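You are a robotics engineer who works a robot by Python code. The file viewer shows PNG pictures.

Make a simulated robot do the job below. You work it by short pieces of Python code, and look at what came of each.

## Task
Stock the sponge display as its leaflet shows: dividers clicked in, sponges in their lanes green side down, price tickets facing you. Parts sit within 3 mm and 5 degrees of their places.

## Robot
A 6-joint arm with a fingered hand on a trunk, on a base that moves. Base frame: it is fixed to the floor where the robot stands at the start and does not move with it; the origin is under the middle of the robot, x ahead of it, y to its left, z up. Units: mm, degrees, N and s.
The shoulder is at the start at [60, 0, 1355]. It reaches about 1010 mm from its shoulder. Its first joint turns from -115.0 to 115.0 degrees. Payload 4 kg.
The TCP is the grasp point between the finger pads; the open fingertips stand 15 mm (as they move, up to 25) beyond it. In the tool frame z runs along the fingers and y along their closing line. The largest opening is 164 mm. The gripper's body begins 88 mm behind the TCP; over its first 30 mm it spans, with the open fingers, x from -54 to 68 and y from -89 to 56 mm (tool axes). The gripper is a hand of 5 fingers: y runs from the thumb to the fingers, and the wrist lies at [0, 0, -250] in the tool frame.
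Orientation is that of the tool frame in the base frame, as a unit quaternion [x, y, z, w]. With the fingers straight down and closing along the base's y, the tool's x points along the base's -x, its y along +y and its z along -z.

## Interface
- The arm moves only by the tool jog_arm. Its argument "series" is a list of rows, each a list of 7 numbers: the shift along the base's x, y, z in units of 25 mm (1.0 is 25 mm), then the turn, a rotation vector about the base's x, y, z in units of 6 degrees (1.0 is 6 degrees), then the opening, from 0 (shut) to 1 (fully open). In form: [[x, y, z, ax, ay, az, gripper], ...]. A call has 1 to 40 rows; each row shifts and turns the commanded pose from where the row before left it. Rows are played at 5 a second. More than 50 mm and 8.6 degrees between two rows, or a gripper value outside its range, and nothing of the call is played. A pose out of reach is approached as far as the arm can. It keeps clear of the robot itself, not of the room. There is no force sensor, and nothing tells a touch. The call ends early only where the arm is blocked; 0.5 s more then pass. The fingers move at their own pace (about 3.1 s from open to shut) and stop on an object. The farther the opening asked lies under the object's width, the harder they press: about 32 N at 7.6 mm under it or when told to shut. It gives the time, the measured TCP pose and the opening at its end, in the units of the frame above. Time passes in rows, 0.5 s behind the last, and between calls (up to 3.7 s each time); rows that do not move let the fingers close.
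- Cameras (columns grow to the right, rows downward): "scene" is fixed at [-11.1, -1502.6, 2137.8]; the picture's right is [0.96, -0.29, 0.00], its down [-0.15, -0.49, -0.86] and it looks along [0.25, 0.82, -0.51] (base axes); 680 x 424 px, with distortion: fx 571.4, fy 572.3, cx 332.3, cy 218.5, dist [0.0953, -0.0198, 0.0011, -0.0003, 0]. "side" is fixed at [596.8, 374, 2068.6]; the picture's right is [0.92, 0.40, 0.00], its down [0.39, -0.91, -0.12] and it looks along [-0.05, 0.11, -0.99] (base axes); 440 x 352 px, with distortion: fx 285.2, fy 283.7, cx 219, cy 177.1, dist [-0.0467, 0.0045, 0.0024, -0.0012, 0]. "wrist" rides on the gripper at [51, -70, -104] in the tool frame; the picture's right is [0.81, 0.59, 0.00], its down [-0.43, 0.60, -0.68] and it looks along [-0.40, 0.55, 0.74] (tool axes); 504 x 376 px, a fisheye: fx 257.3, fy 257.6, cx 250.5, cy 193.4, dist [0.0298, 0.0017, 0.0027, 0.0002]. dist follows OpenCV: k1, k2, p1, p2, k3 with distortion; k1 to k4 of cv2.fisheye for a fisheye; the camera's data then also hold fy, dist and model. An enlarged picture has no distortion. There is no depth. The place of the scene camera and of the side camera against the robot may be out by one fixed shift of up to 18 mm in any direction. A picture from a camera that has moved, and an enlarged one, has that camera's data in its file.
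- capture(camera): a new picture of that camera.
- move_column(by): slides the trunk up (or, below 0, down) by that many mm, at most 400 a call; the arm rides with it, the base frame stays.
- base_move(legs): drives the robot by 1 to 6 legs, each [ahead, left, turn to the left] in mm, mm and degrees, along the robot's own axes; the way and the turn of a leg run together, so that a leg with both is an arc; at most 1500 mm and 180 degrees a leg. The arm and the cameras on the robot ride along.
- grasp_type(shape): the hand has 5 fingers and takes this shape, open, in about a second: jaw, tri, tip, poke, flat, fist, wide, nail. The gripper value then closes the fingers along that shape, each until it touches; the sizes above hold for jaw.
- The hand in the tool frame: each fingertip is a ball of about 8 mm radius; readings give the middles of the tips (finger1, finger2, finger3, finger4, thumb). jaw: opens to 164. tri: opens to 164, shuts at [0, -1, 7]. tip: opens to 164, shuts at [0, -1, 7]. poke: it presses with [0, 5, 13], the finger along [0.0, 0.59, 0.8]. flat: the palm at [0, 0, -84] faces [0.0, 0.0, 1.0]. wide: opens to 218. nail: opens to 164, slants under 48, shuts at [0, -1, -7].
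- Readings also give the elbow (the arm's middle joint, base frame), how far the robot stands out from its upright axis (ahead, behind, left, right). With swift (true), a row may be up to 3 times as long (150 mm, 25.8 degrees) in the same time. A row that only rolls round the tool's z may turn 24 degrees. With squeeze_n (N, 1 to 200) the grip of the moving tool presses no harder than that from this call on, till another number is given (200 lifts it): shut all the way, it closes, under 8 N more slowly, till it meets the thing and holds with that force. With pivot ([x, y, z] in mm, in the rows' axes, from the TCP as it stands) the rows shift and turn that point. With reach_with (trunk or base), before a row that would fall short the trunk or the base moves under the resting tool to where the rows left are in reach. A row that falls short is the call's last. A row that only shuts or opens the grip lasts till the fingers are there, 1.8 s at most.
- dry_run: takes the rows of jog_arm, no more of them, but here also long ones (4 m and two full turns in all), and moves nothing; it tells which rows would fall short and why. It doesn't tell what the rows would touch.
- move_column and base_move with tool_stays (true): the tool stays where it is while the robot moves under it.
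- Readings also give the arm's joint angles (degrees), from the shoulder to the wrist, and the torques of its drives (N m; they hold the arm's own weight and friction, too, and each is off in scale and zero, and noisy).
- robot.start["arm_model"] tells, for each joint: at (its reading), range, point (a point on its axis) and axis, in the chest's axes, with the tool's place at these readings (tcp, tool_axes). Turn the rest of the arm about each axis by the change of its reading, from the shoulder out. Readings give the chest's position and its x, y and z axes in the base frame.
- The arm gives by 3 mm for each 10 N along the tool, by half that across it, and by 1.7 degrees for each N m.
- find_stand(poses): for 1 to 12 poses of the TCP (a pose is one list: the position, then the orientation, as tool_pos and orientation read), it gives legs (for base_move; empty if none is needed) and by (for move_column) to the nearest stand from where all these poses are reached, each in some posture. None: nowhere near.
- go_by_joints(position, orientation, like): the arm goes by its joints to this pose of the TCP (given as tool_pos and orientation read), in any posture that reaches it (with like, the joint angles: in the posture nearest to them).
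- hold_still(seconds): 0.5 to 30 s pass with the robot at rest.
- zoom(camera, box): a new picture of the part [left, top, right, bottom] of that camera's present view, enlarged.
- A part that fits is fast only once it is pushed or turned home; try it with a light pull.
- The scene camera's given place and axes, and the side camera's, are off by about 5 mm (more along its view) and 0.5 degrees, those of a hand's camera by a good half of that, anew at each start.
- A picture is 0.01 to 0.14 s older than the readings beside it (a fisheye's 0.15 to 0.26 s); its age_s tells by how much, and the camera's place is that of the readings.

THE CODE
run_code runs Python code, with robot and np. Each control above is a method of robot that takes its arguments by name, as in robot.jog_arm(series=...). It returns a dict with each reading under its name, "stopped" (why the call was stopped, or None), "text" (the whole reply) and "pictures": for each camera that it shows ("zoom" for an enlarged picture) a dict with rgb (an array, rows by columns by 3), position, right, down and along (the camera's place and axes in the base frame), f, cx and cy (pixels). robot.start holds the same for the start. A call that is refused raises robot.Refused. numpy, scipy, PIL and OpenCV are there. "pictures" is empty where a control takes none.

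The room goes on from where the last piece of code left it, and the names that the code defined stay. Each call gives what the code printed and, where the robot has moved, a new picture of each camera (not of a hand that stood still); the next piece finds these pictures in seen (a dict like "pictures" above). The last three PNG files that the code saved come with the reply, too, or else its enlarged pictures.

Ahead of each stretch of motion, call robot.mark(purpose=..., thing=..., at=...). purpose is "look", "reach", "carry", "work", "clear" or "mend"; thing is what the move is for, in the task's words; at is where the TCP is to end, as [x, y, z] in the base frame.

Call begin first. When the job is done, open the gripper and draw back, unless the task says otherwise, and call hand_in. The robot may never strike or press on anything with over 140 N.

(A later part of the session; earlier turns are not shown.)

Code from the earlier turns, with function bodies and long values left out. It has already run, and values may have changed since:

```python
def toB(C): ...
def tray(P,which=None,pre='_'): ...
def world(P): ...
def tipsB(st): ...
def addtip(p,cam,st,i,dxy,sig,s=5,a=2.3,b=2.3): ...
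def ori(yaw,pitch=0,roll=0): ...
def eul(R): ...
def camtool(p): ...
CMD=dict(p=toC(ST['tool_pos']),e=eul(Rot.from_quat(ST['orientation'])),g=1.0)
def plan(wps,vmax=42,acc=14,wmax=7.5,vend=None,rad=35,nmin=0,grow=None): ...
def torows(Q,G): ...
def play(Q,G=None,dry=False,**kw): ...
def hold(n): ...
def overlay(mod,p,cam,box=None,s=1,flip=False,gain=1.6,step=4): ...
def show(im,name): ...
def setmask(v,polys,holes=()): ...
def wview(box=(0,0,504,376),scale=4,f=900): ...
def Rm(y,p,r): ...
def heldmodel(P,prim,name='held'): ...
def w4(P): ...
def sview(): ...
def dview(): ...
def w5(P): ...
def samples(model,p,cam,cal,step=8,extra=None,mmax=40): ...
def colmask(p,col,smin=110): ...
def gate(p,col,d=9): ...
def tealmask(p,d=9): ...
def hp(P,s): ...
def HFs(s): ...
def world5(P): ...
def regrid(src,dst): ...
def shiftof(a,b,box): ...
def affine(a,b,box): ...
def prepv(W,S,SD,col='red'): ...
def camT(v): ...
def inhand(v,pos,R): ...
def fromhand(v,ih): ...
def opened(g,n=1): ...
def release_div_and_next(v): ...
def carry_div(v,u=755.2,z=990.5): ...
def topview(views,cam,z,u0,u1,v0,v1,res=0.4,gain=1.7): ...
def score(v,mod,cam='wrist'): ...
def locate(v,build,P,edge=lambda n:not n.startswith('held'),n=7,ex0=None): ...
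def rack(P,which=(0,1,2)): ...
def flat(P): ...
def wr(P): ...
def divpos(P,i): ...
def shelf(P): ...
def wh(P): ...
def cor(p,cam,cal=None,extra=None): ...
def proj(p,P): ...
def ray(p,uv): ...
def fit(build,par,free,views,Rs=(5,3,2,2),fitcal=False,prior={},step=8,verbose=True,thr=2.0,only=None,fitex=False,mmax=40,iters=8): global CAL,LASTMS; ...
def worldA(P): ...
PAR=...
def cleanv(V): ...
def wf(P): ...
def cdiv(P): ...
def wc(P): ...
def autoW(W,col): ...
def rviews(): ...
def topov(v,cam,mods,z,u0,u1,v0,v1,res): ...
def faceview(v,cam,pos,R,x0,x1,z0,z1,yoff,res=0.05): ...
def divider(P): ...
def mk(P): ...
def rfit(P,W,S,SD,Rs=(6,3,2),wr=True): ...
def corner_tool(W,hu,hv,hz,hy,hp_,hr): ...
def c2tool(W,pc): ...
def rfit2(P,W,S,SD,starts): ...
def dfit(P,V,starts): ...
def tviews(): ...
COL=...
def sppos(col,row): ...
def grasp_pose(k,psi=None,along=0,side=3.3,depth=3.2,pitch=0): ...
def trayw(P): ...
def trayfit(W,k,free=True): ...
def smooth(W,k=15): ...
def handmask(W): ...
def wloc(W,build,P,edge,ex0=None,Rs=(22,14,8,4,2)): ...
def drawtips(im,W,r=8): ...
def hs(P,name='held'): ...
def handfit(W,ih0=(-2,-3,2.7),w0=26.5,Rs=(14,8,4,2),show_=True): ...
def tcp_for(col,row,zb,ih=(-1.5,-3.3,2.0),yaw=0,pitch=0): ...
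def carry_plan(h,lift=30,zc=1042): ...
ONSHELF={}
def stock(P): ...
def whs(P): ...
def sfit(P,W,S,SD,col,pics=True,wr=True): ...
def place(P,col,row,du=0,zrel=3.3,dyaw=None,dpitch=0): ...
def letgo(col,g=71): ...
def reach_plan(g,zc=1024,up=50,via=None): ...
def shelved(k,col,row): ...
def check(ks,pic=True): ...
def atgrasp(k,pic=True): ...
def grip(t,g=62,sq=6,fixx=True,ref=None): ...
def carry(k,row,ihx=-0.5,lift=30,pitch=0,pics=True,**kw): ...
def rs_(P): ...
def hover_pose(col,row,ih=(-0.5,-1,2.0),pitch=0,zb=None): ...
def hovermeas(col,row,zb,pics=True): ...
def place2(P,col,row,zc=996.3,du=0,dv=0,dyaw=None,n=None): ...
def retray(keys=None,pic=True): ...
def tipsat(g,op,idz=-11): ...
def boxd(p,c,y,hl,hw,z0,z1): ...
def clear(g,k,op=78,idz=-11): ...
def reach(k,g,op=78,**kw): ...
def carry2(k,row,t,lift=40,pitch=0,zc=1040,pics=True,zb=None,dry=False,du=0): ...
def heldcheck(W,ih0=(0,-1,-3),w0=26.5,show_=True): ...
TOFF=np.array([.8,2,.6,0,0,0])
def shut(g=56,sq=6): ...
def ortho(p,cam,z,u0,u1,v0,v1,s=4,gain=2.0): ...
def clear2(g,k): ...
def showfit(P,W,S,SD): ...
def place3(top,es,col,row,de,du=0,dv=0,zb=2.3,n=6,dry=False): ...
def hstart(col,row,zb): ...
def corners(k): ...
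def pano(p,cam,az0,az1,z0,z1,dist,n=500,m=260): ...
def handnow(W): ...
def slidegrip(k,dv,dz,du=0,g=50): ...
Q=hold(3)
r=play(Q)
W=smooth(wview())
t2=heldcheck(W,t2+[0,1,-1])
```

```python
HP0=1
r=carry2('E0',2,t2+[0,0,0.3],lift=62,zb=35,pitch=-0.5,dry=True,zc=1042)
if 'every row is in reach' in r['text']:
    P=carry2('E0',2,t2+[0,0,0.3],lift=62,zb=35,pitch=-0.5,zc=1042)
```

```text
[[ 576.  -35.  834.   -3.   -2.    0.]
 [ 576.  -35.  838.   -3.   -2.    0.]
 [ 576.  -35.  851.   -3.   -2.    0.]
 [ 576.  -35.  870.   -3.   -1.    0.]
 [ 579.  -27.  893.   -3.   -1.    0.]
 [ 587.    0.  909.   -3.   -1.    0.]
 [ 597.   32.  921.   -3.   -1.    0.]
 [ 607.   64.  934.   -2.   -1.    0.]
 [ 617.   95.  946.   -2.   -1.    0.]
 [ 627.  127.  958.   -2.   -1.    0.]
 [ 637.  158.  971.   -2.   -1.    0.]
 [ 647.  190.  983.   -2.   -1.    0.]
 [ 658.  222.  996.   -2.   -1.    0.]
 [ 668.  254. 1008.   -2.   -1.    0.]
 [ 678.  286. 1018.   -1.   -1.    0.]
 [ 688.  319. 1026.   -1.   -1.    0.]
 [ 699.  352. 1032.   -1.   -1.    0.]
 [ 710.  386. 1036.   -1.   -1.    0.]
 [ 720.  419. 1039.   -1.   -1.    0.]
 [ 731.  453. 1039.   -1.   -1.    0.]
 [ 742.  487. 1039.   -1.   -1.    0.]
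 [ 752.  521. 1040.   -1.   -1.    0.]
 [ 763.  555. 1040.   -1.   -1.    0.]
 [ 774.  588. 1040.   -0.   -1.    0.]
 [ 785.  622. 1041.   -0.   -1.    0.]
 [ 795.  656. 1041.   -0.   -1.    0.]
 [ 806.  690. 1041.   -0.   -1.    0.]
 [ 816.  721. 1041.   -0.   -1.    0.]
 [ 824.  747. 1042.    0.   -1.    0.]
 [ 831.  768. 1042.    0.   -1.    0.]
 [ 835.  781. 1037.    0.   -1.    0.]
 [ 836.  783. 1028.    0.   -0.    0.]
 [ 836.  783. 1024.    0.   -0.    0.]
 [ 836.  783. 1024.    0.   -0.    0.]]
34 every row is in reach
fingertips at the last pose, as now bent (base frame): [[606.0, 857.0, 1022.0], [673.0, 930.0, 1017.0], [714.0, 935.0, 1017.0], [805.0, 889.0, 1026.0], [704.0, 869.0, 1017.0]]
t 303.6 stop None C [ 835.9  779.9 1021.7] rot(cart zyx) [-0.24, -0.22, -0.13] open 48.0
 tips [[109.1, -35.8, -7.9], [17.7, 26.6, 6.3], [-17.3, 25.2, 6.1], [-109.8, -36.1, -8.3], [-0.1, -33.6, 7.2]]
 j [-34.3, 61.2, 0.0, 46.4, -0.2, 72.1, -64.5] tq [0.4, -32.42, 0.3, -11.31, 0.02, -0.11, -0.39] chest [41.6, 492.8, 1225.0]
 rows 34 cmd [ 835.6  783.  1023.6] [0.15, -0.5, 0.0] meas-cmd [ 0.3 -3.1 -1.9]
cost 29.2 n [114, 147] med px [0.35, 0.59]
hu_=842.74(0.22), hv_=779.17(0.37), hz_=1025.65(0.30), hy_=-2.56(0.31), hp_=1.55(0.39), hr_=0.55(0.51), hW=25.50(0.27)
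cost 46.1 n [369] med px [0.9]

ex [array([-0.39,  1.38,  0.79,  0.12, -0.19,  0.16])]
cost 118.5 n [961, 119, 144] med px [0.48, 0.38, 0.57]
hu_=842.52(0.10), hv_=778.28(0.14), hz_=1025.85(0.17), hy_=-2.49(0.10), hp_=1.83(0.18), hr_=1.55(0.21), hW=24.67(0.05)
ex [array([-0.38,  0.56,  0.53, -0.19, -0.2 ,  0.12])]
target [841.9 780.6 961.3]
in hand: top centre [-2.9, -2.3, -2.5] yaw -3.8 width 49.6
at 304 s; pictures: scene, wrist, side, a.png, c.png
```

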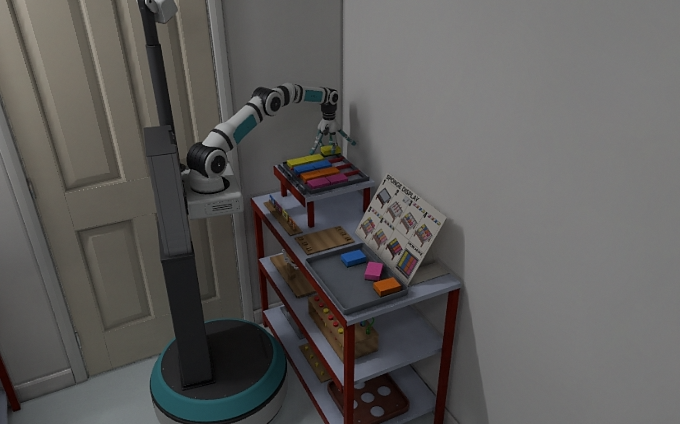

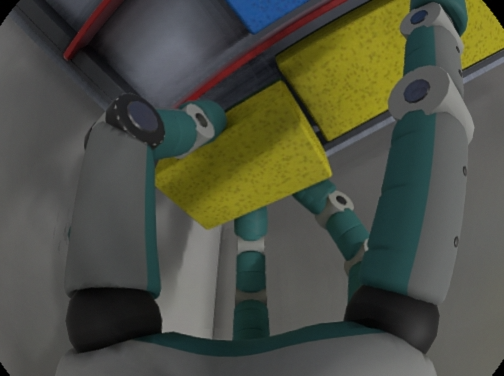

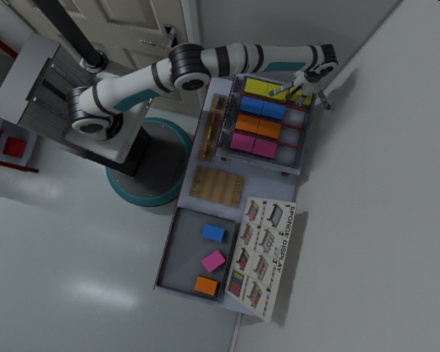

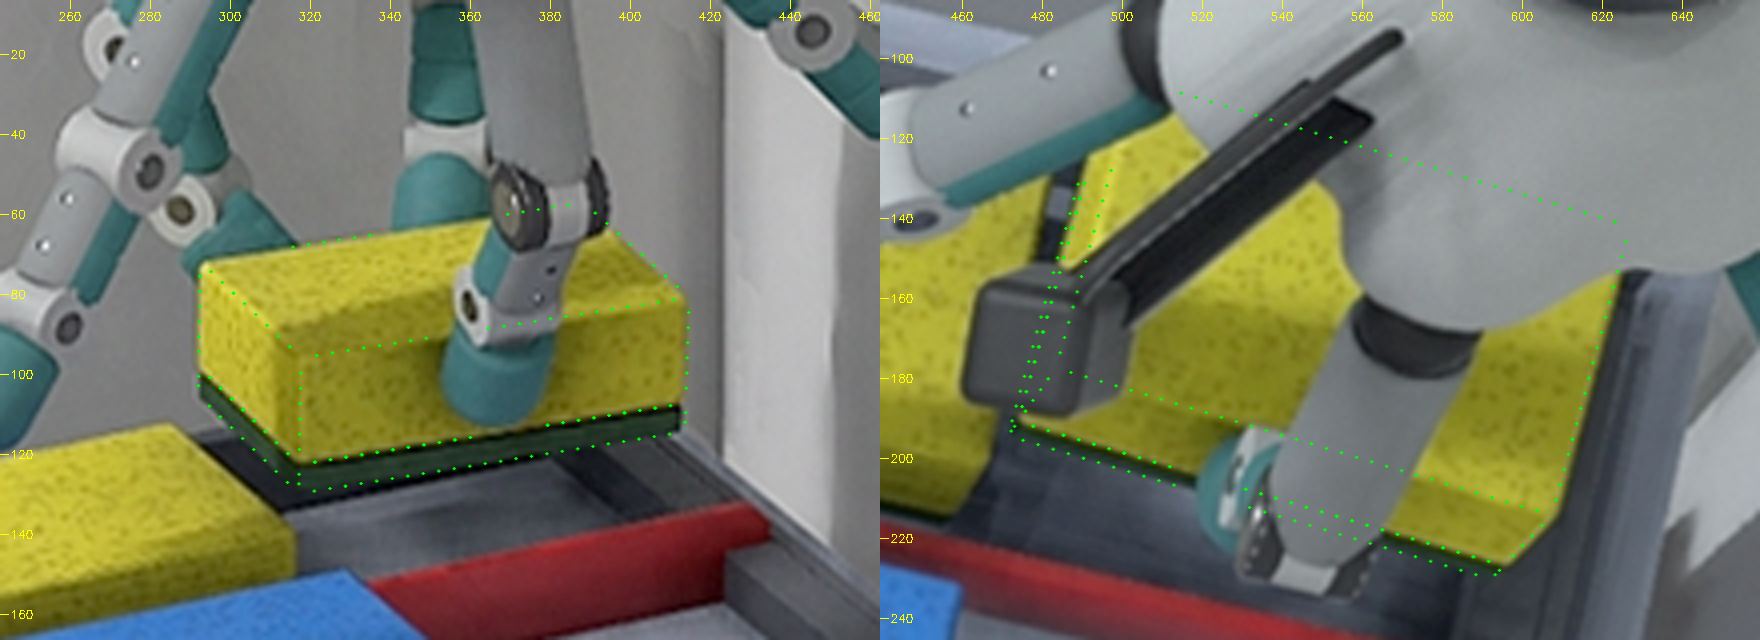

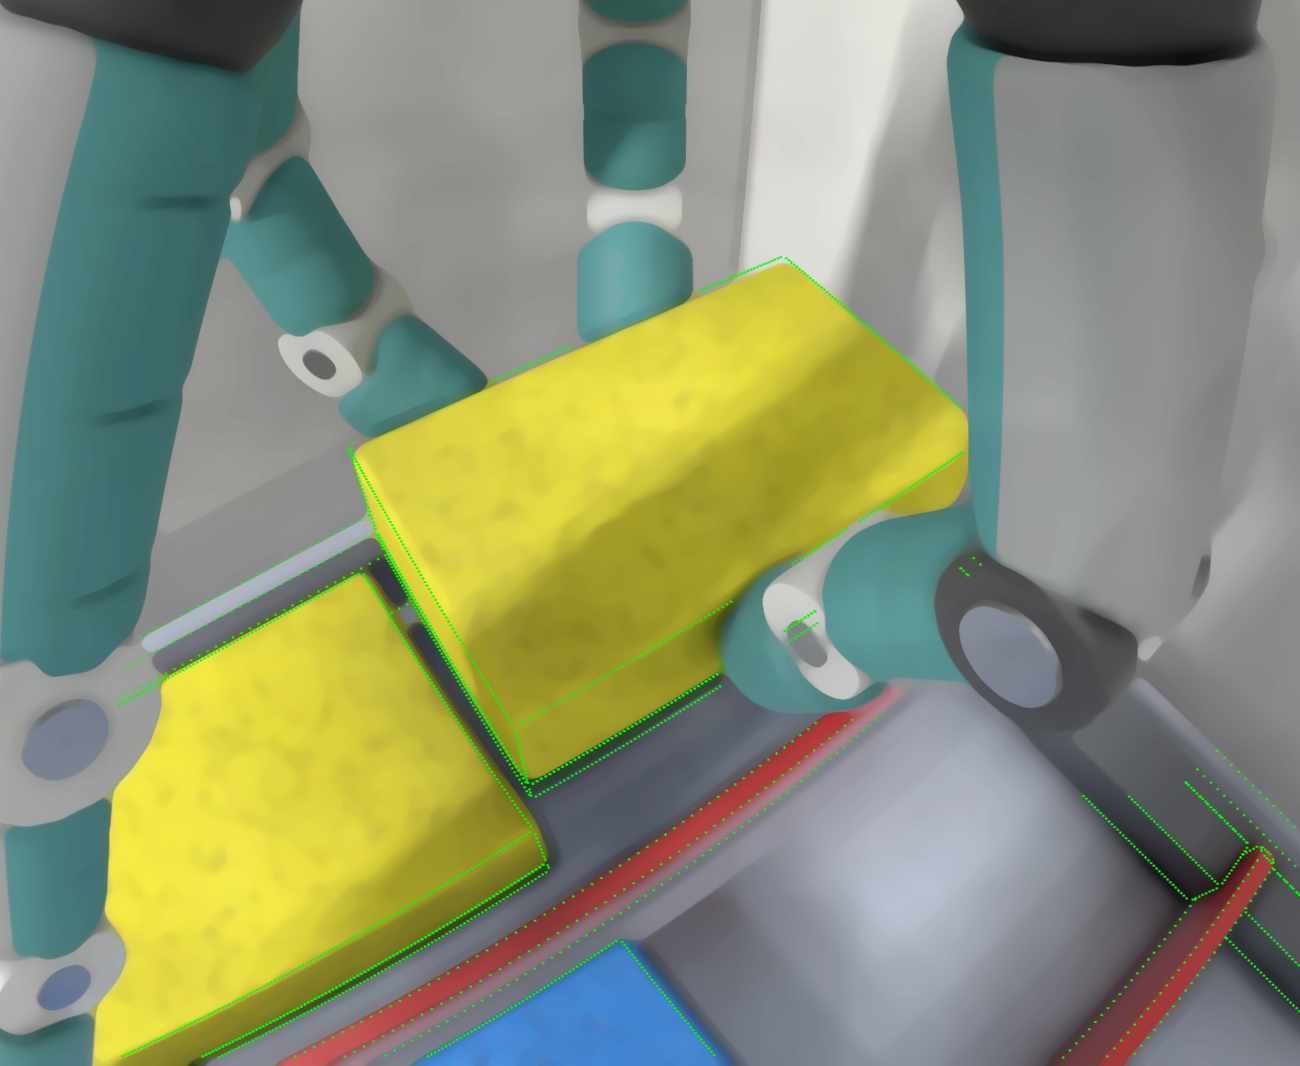

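```python
r=place2(P,'yellow',2,du=-0.5,dv=0.0,zc=997.0)
r=letgo('yellow')
shelved('E0','yellow',2)
S,SD=check(['E0','D1'])
show(overlay(stock(PAR),S,'scene',None,2),'a.png')
PAR['F0u']-=5; PAR['F0v']+=2
S,SD=retray(pic=False); show(overlay(tray(PAR),SD,'side',None,1.2),'c.png')
g=grasp_pose('B0',depth=9.3,side=3.0,along=-3.5)+TOFF; print(g); clear2(g,'B0')
```

```text
correction [ -0.9   1.2 -26.6] 2.39 drop 8.8
t 305.1 stop None C [835.  781.7 995.8] rot(cart zyx) [2.18, -0.23, -0.02] open 49.8
 tips [[109.1, -35.8, -7.9], [17.4, 26.0, 6.6], [-17.3, 25.2, 6.1], [-109.8, -36.1, -8.3], [-0.1, -33.6, 7.2]]
 j [-34.4, 62.8, 0.0, 47.5, 0.0, 69.4, -66.8] tq [-0.28, -31.96, 0.06, -10.97, 0.1, -0.06, -0.33] chest [41.6, 492.9, 1225.1]
 rows 6 cmd [834.7 784.2 997. ] [2.54, -0.5, 0.0] meas-cmd [ 0.3 -2.5 -1.2]
t 306.5 stop None C [835.  781.7 996.2] rot(cart zyx) [2.18, -0.23, -0.02] open 69.6
 tips [[107.9, -35.1, -6.7], [24.7, 35.3, 7.1], [-25.4, 35.1, 6.6], [-110.0, -35.8, -9.5], [0.1, -44.0, 6.8]]
 j [-34.4, 62.7, 0.0, 47.6, 0.0, 69.3, -66.8] tq [0.02, -31.41, 0.17, -11.08, 0.04, -0.06, -0.33] chest [41.5, 492.8, 1225.1]
 rows 1 cmd [834.7 784.2 997. ] [2.54, -0.5, 0.0] meas-cmd [ 0.3 -2.5 -0.8]
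E0 ('yellow', 2) du -0.5 dv -0.1 dyaw -0.7
D1 ('yellow', 1) du -1.8 dv 1.5 dyaw -0.1
B0 blue [642.4, 173.0, -1.7] d [-0.0, 0.0, -0.1]
D0 pink [670.6, 58.9, 49.5] d [-0.1, 0.0, -0.0]
F0 orange [669.0, -48.0, 1.3] d [-1.9, 1.4, -0.8]
[639.8 178.1 833.7  -1.7   0.    0. ]
   thumb [638. 129. 827.] [('B0', 7.4), ('D0', 34.2), ('wu+', 79.4)]
   f+ [612. 215. 827.] [('B0', 4.5), ('wv+', 21.0), ('wu+', 104.6)]
   f- [668. 213. 827.] [('B0', 4.5), ('wv+', 22.7), ('wu+', 49.1)]
   idle+ [526. 143. 844.] [('wu-', 56.5), ('B0', 66.1), ('wv+', 93.5)]
   idle- [750. 137. 844.] [('leaflet', 14.5), ('wu+', 17.6), ('B0', 59.2)]
   crept [535. 145. 834.] [('B0', 56.6), ('wu-', 64.2)]
   crept [740. 140. 834.] [('wu+', 4.3), ('B0', 48.6)]
at 307 s; pictures: scene, wrist, side, b.png, a.png, c.png
```

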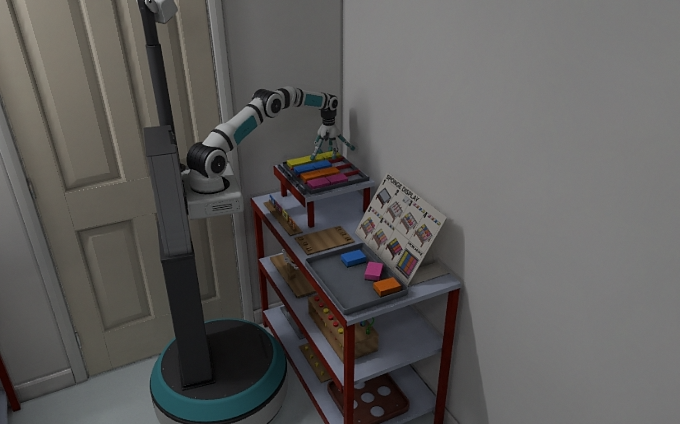

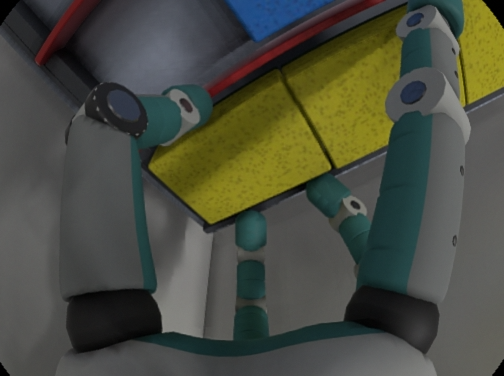

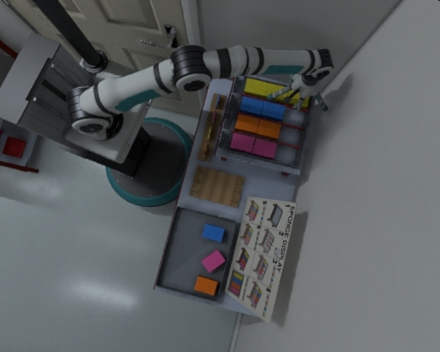

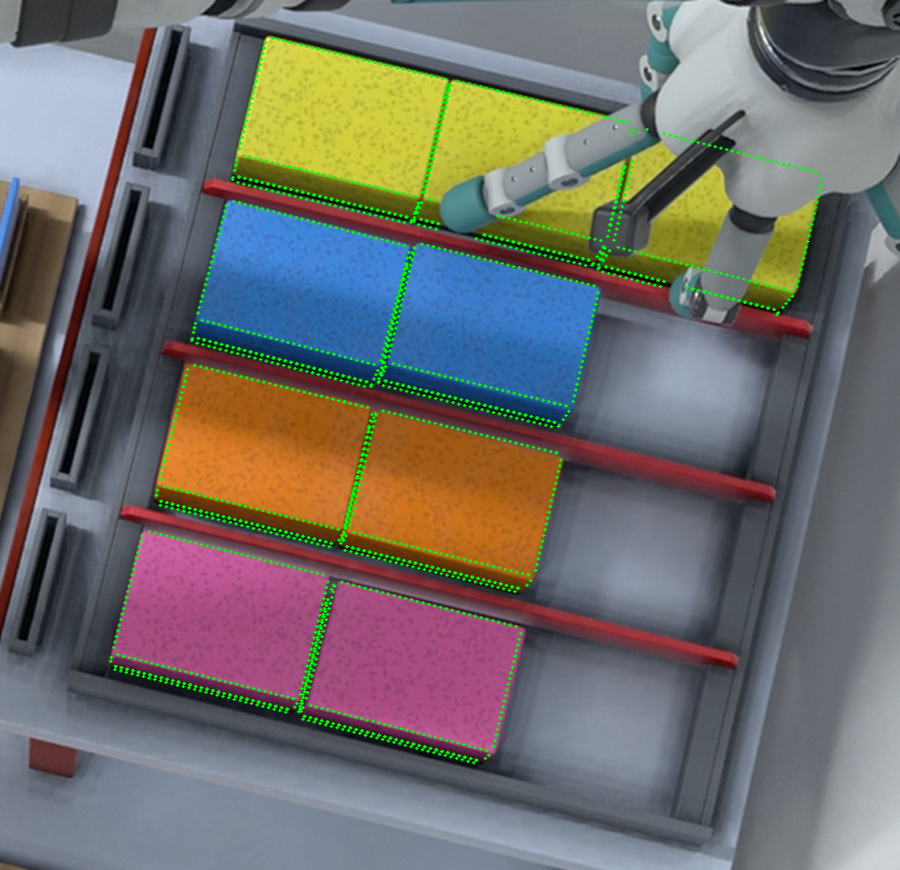

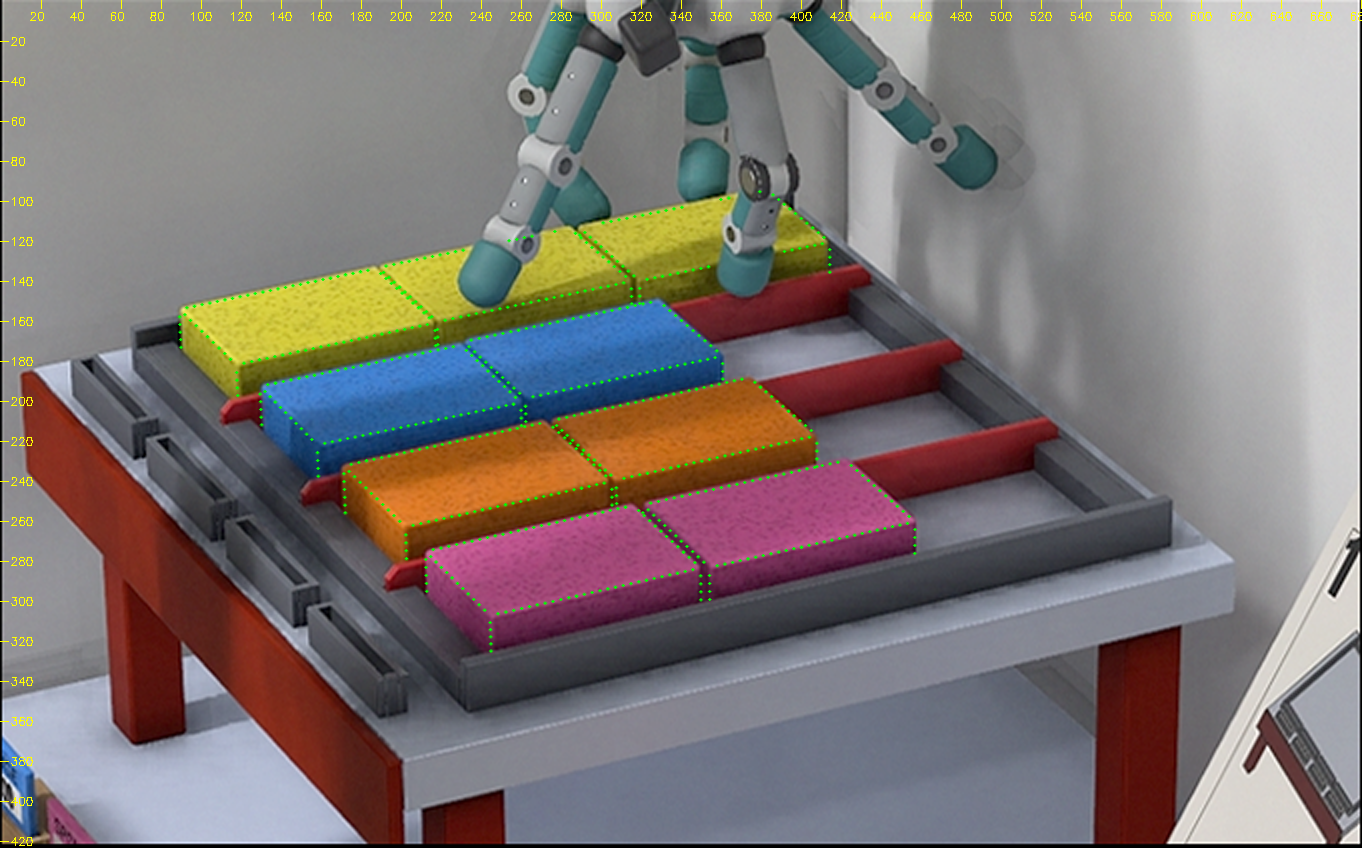

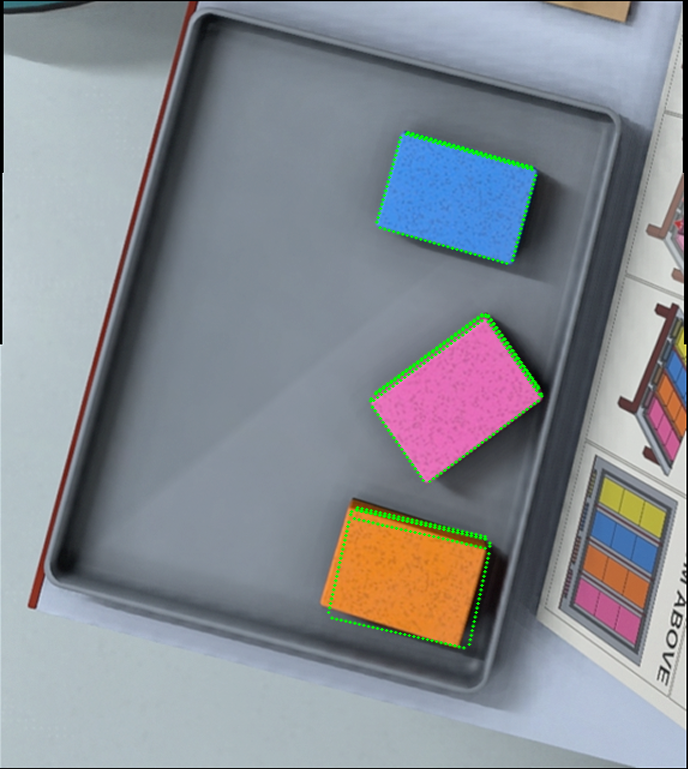

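```python
PAR['F0u']-=4; PAR['F0v']+=3.5; PAR['F0y']-=4
S,SD=retray(pic=False); show(overlay(tray(PAR),SD,'side',None,1.2),'a.png')
g=grasp_pose('B0',depth=9.3,side=3.0,along=-2.5)+TOFF+[-.6,1.2,0,0,0,0]
r=reach('B0',g,op=80,up=55)
W,t=atgrasp('B0')
```

```text
B0 blue [642.4, 173.0, -1.7] d [0.0, -0.0, 0.0]
D0 pink [670.6, 58.9, 49.4] d [0.0, 0.0, -0.0]
F0 orange [664.6, -45.9, -3.0] d [-0.3, -1.4, -0.2]
t 312.2 stop None C [639.9 176.4 833.8] rot(cart zyx) [-1.73, 0.33, 0.25] open 78.4
 tips [[109.0, -36.2, -7.4], [28.5, 39.2, 6.0], [-28.5, 39.3, 7.5], [-112.0, -36.5, -10.0], [-0.8, -47.4, 7.3]]
 j [23.3, 52.3, 0.0, 96.4, 0.1, 31.5, -120.7] tq [-0.09, -26.3, -0.05, -7.3, -0.04, -0.2, -0.31] chest [41.9, 491.1, 1224.6]
 rows 24 cmd [640.2 179.2 833.7] [-1.71, 0.0, 0.0] meas-cmd [-0.3 -2.8  0.1]
cost 68.8 n [397] med px [0.91]

ex [array([ 0.86, -1.63, -1.68,  0.19, -0.36,  0.1 ])]
sponge top centre in tool [-3.8 -1.5 -2.1]
at 312 s; pictures: scene, wrist, side, a.png, c.png
```

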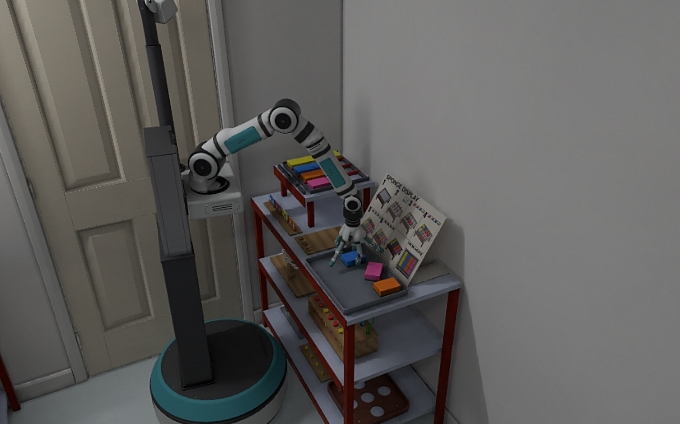

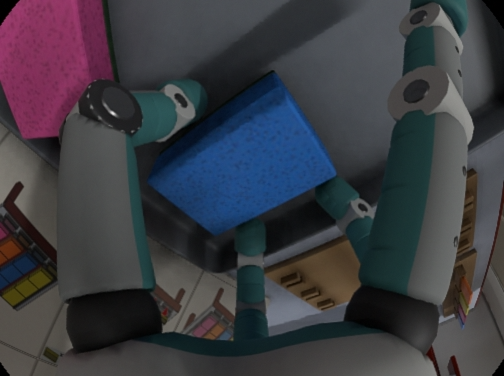

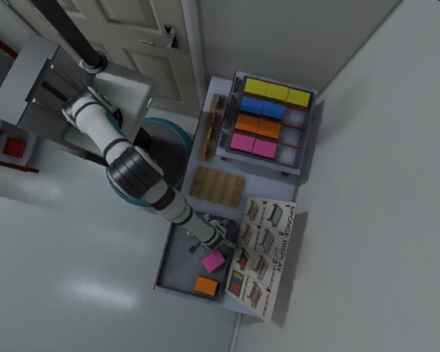

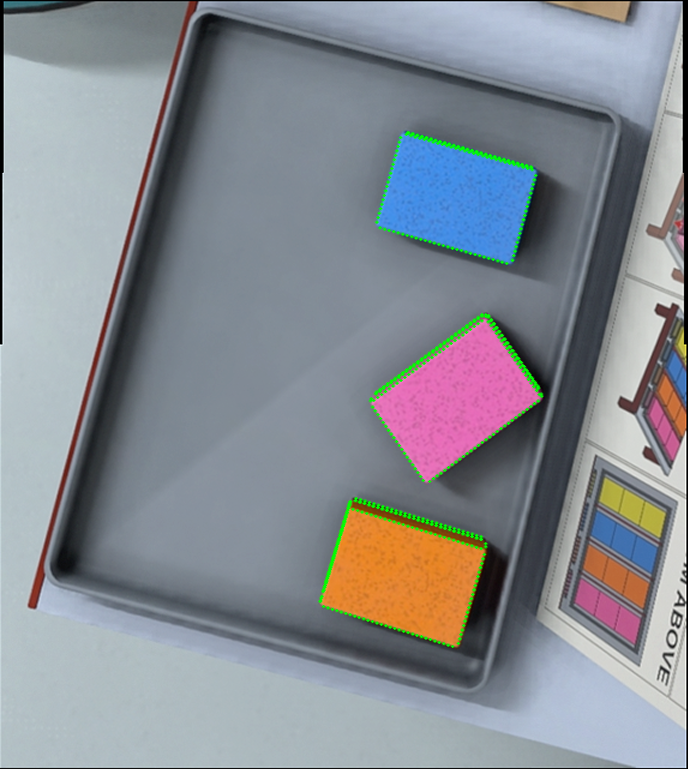

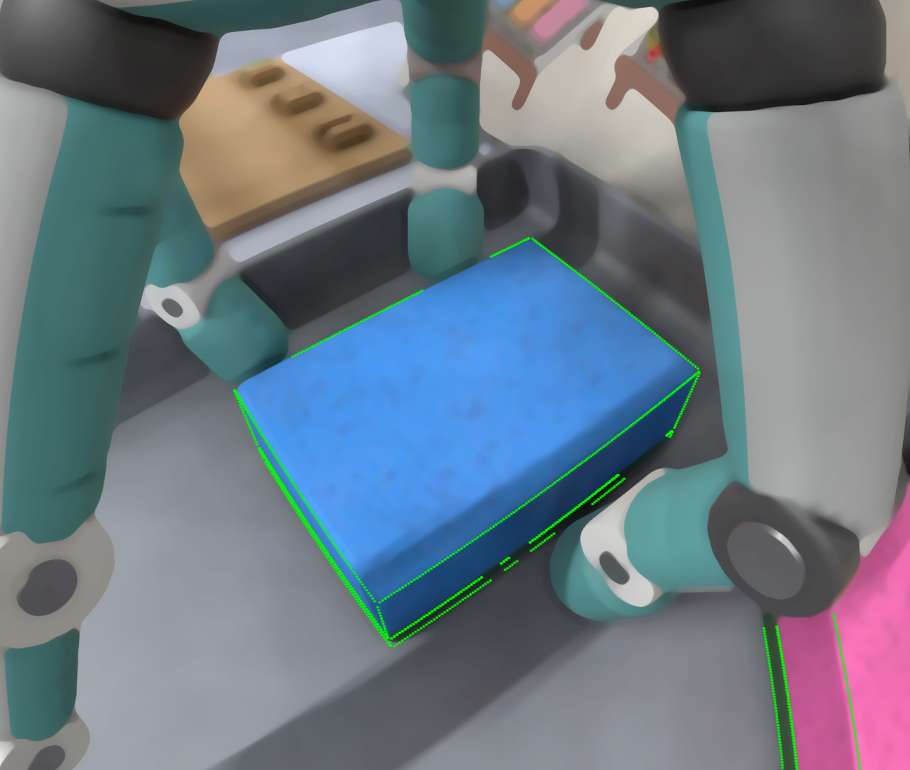

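```python
r=shut(50)
W=smooth(wview()); t2=heldcheck(W,t+[0,.5,-1.2])
S,SD=check(list(ONSHELF))
```

```text
t 313.5 stop None C [639.9 176.3 833.8] rot(cart zyx) [-1.73, 0.21, 0.24] open 58.1
 tips [[103.0, -32.9, -2.2], [22.4, 31.2, 5.7], [-22.1, 31.0, 6.9], [-102.2, -33.1, -1.0], [0.1, -34.8, 6.1]]
 j [23.3, 52.3, 0.0, 96.4, 0.1, 31.5, -120.7] tq [0.29, -25.9, 0.21, -7.38, 0.09, -0.1, -0.38] chest [41.9, 491.1, 1224.6]
 rows 1 cmd [640.2 179.2 833.7] [-1.71, 0.0, 0.0] meas-cmd [-0.3 -2.9  0.1]
in hand: top centre [-3.7, -0.0, -3.1] yaw -0.1 width 52.6
C1 ('yellow', 0) du -1.5 dv 1.0 dyaw 0.3
A1 ('blue', 0) du -0.6 dv -0.4 dyaw -0.4
B1 ('orange', 0) du -0.6 dv 1.0 dyaw 0.4
F1 ('pink', 0) du -1.4 dv 0.3 dyaw -0.0
D1 ('yellow', 1) du -1.8 dv 1.5 dyaw 0.2
E1 ('blue', 1) du -0.6 dv 1.2 dyaw -0.3
A0 ('orange', 1) du 0.6 dv -0.2 dyaw -1.0
C0 ('pink', 1) du -1.7 dv -1.4 dyaw -0.6
E0 ('yellow', 2) du -0.5 dv -0.2 dyaw -0.6
at 314 s; pictures: scene, wrist, side, c.png, b.png
```

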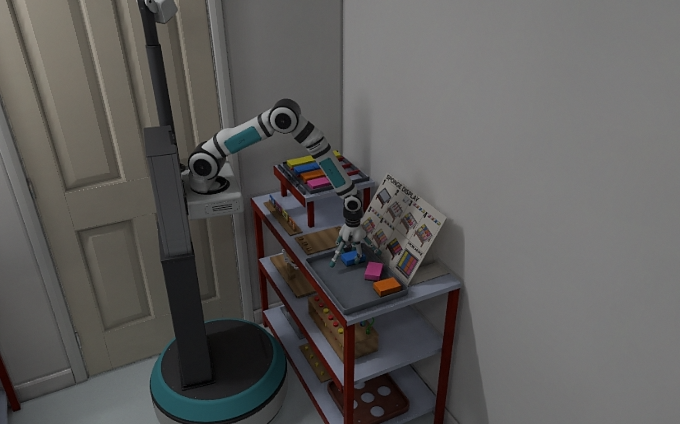

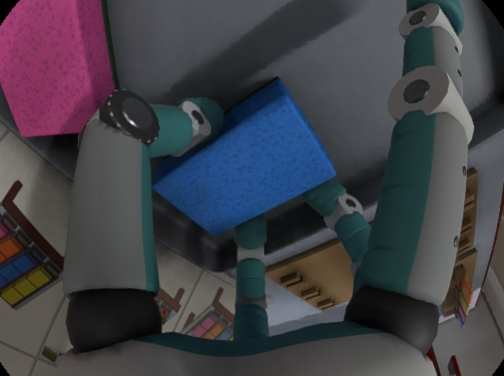

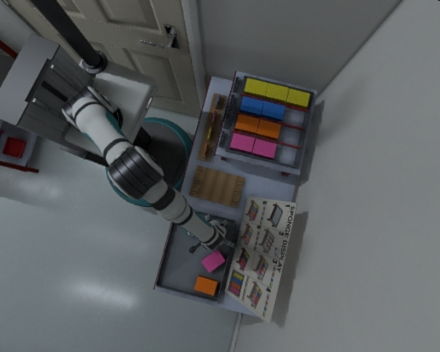

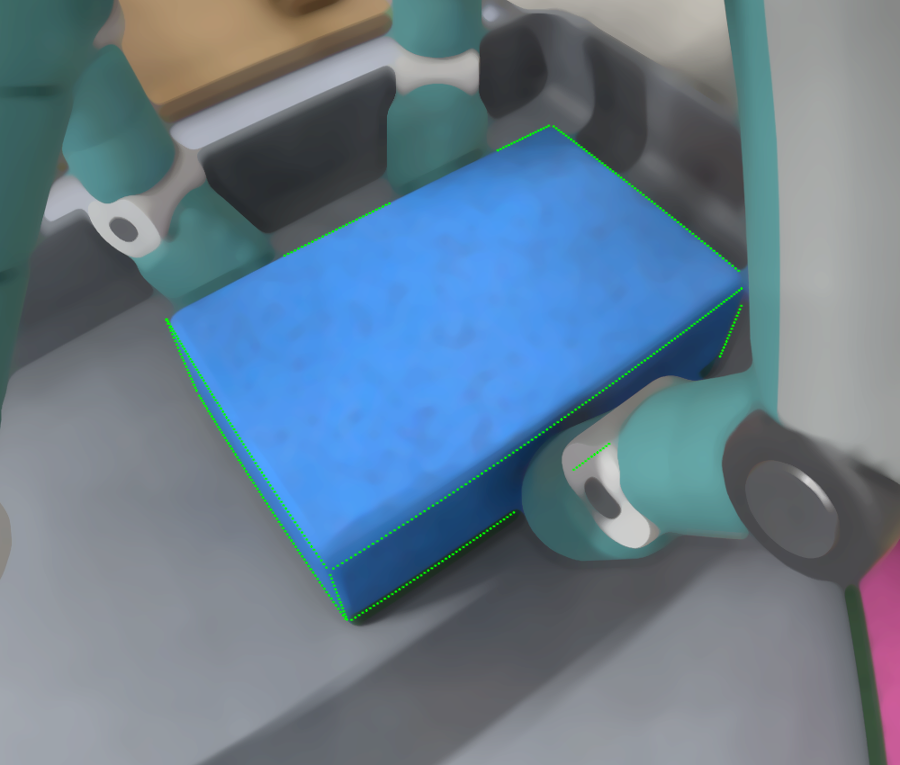

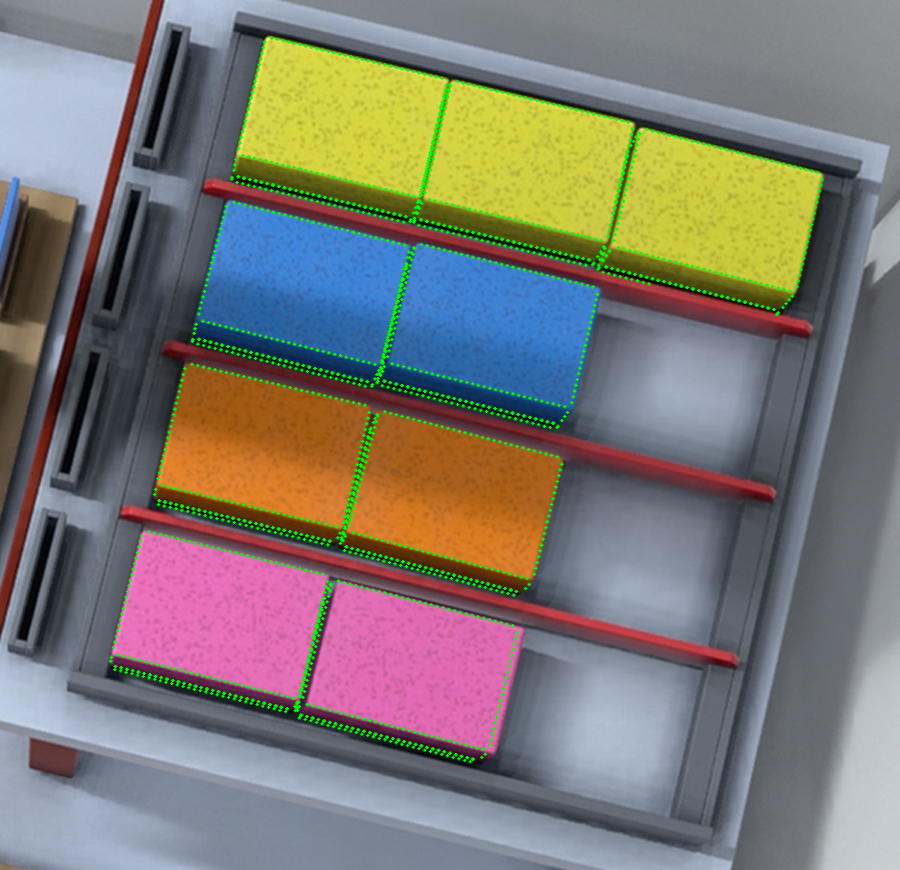

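```python
PAR['C0U']+=1.6
HP0=0
P=carry2('B0',2,t2+[0,-1,0.3],lift=62,zb=34.5,pitch=0,zc=1042)
```

```text
t 319.6 stop None C [ 836.2  699.6 1022.7] rot(cart zyx) [0.1, 0.35, -0.09] open 48.1
 tips [[110.1, -35.6, -9.4], [20.1, 27.1, 7.2], [-20.2, 26.9, 7.0], [-106.0, -34.3, -4.3], [0.3, -31.7, 7.1]]
 j [-28.3, 54.4, 0.0, 58.9, 0.0, 66.8, -70.8] tq [0.25, -30.19, 0.17, -10.76, 0.07, -0.14, -0.38] chest [42.5, 492.0, 1225.0]
 rows 26 cmd [ 836.6  703.6 1022.4] [0.15, 0.0, 0.0] meas-cmd [-0.3 -4.1  0.3]
cost 31.1 n [148, 102] med px [0.44, 0.55]
hu_=841.49(0.22), hv_=701.98(0.41), hz_=1025.07(0.28), hy_=-0.08(0.37), hp_=-0.13(0.37), hr_=-0.27(0.53), hW=24.92(0.31)
cost 60.1 n [539] med px [0.75]

ex [array([ 0.46,  1.21,  1.04,  0.05, -0.17, -0.15])]
cost 158.6 n [1135, 149, 102] med px [0.51, 0.47, 0.62]
hu_=841.64(0.08), hv_=701.14(0.13), hz_=1025.28(0.12), hy_=-0.04(0.10), hp_=-0.28(0.15), hr_=0.14(0.28), hW=24.51(0.06)
ex [array([ 0.58,  1.33,  1.03,  0.09, -0.18, -0.18])]
target [841.7 702.1 961.3]
in hand: top centre [-0.1, -2.9, -6.6] yaw -0.4 width 46.9
at 320 s; pictures: scene, wrist, side, a.png, c.png
```

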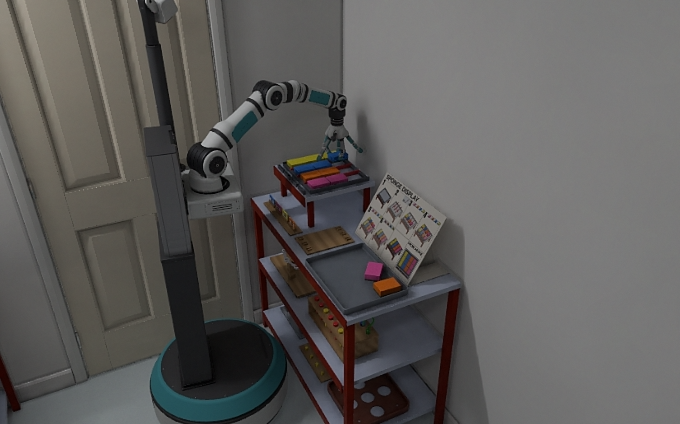

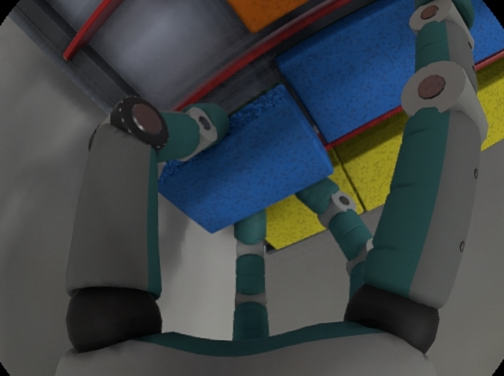

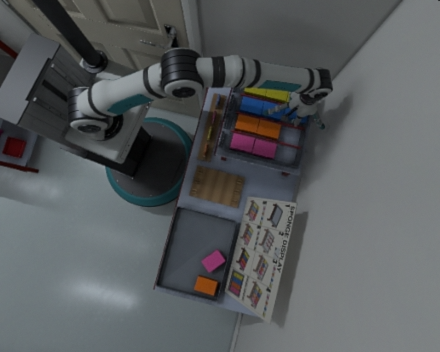

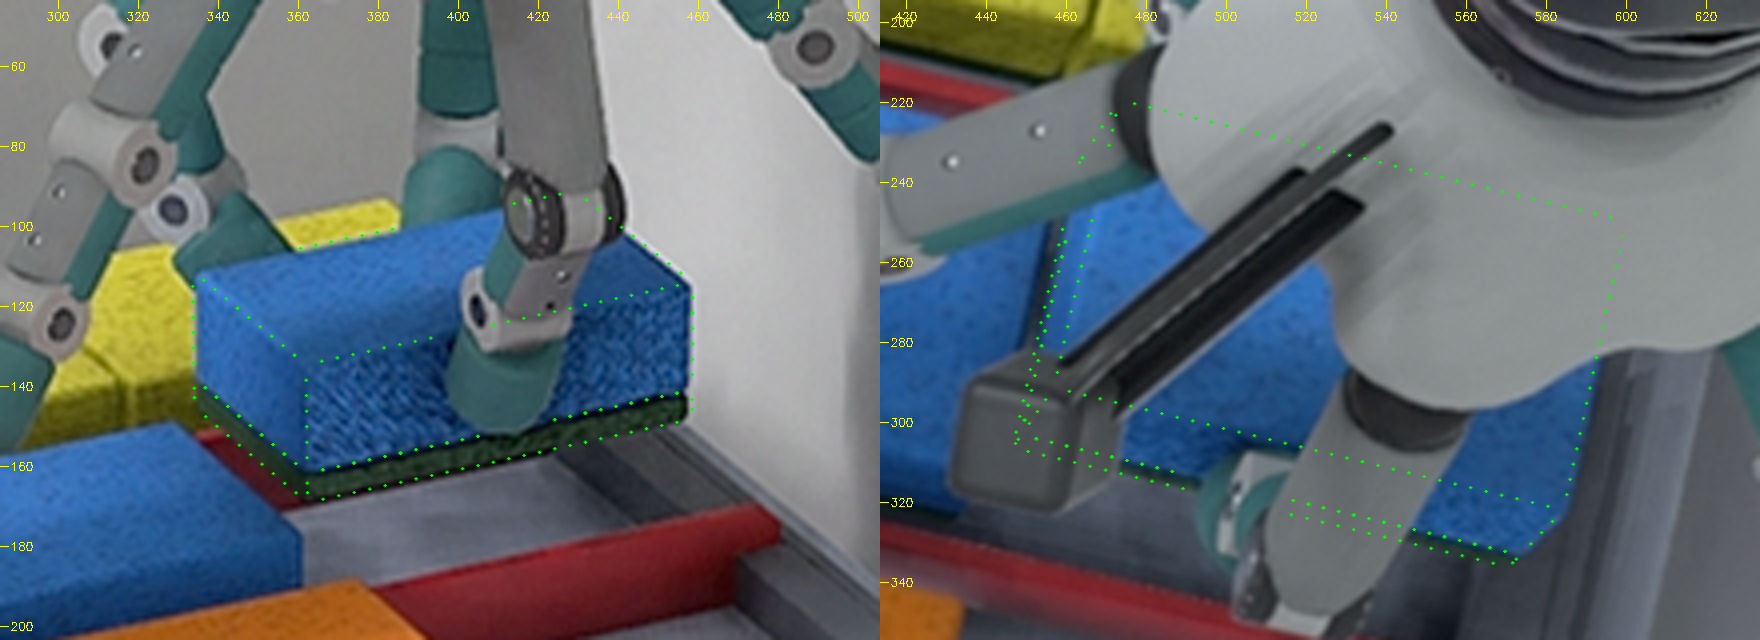

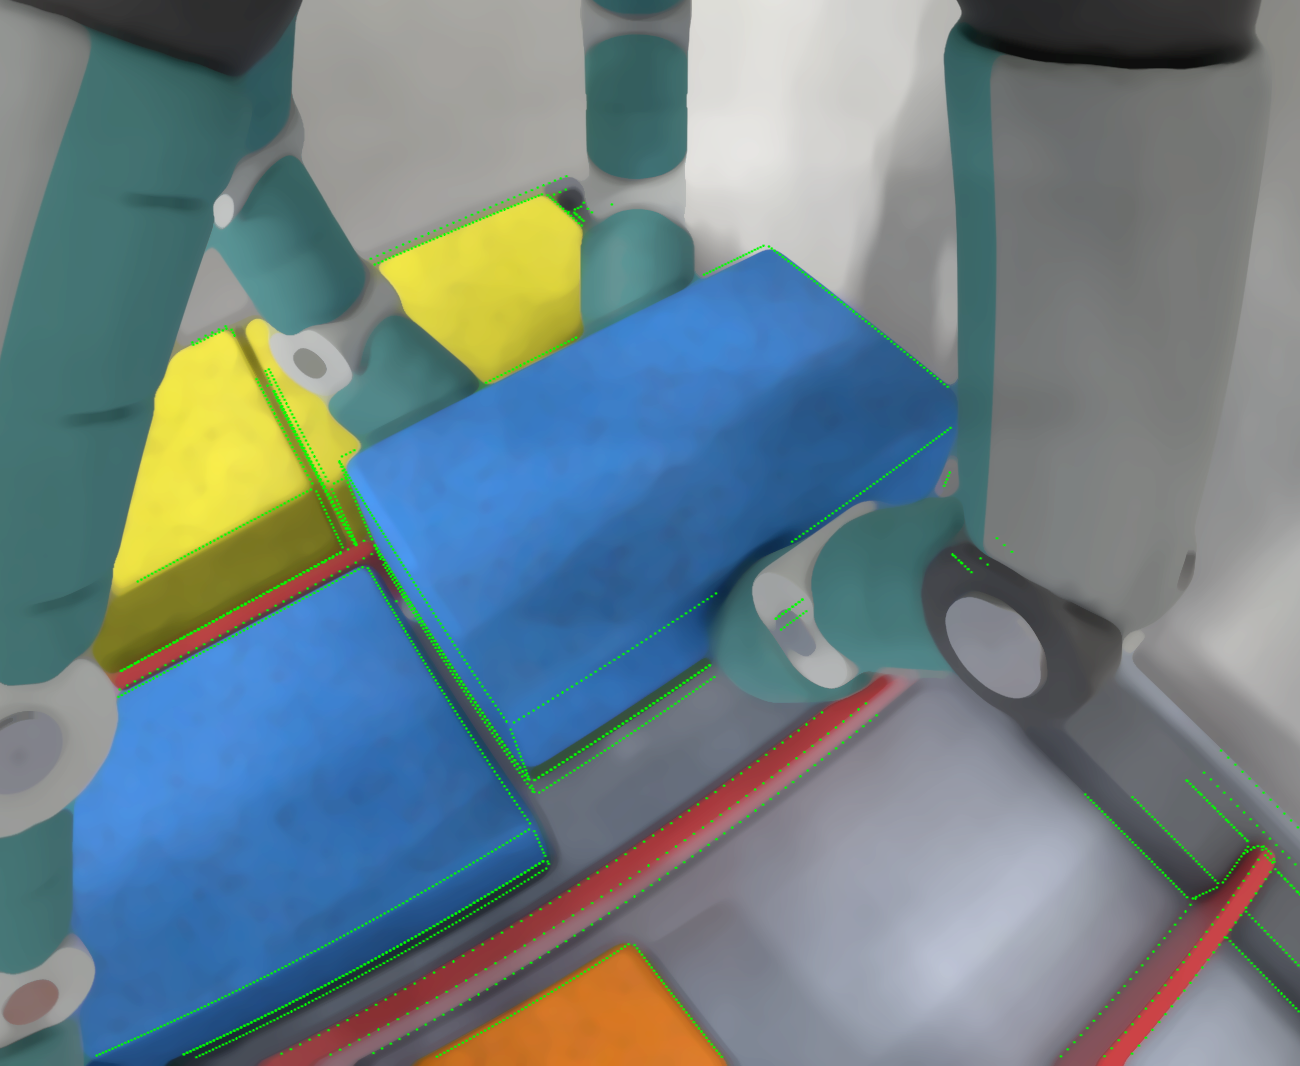

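```python
r=place2(P,'blue',2,du=-0.2,dv=0.0,zc=996.6)
r=letgo('blue')
shelved('B0','blue',2)
S,SD=check(['B0'])
show(overlay(stock(PAR),S,'scene',None,2),'a.png')
g=grasp_pose('F0',depth=9.3,side=3.0,along=-3)+TOFF; print(g); clear2(g,'F0'); print(corners('F0'))
```

```text
correction [ -0.1   0.2 -25.8] -0.09 drop 9.0
t 321.1 stop None C [836.7 700.6 996.4] rot(cart zyx) [0.1, 0.24, -0.1] open 48.1
 tips [[111.0, -35.8, -8.9], [20.1, 27.1, 7.2], [-20.1, 27.0, 6.1], [-106.9, -35.0, -5.8], [0.3, -31.7, 7.1]]
 j [-28.3, 56.4, 0.0, 59.2, 0.0, 64.5, -70.8] tq [0.56, -30.05, 0.32, -11.06, -0.03, -0.15, -0.37] chest [42.5, 492.0, 1225.0]
 rows 6 cmd [836.5 703.8 996.6] [0.06, 0.0, 0.0] meas-cmd [ 0.2 -3.2 -0.2]
t 322.8 stop None C [836.8 701.  996.1] rot(cart zyx) [0.1, 0.35, -0.09] open 72.0
 tips [[111.0, -35.8, -8.9], [25.8, 35.4, 6.8], [-26.1, 35.5, 7.1], [-109.8, -36.1, -8.7], [0.2, -43.8, 6.1]]
 j [-28.4, 56.5, 0.0, 59.1, 0.0, 64.6, -70.8] tq [0.22, -30.29, 0.33, -10.64, 0.07, -0.06, -0.38] chest [42.6, 492.1, 1225.0]
 rows 1 cmd [836.5 703.8 996.6] [0.06, 0.0, 0.0] meas-cmd [ 0.3 -2.8 -0.5]
B0 ('blue', 2) du 0.2 dv 0.0 dyaw -1.9
[662.6 -40.7 833.7  -3.    0.    0. ]
   thumb [659. -90. 827.] [('wv-', 0.3), ('F0', 7.4), ('wu+', 57.6)]
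   f+ [636.  -3. 827.] [('F0', 4.5), ('D0', 19.7), ('wu+', 80.9)]
   f- [691.  -6. 827.] [('F0', 4.5), ('D0', 21.5), ('wu+', 25.6)]
   idle+ [548. -73. 844.] [('wv-', 20.8), ('F0', 65.6), ('wu-', 78.2)]
   idle- [772. -84. 844.] [('leaflet', 16.7), ('wu+', 37.5), ('wv-', 39.5)]
   crept [557. -71. 834.] [('wv-', 19.2), ('F0', 56.1)]
   crept [762. -81. 834.] [('wu+', 25.7), ('wv-', 29.7)]
[[621.2 -72.3]
 [624.2 -15.1]
 [705.1 -76.6]
 [708.  -19.5]]
at 323 s; pictures: scene, wrist, side, b.png, a.png
```

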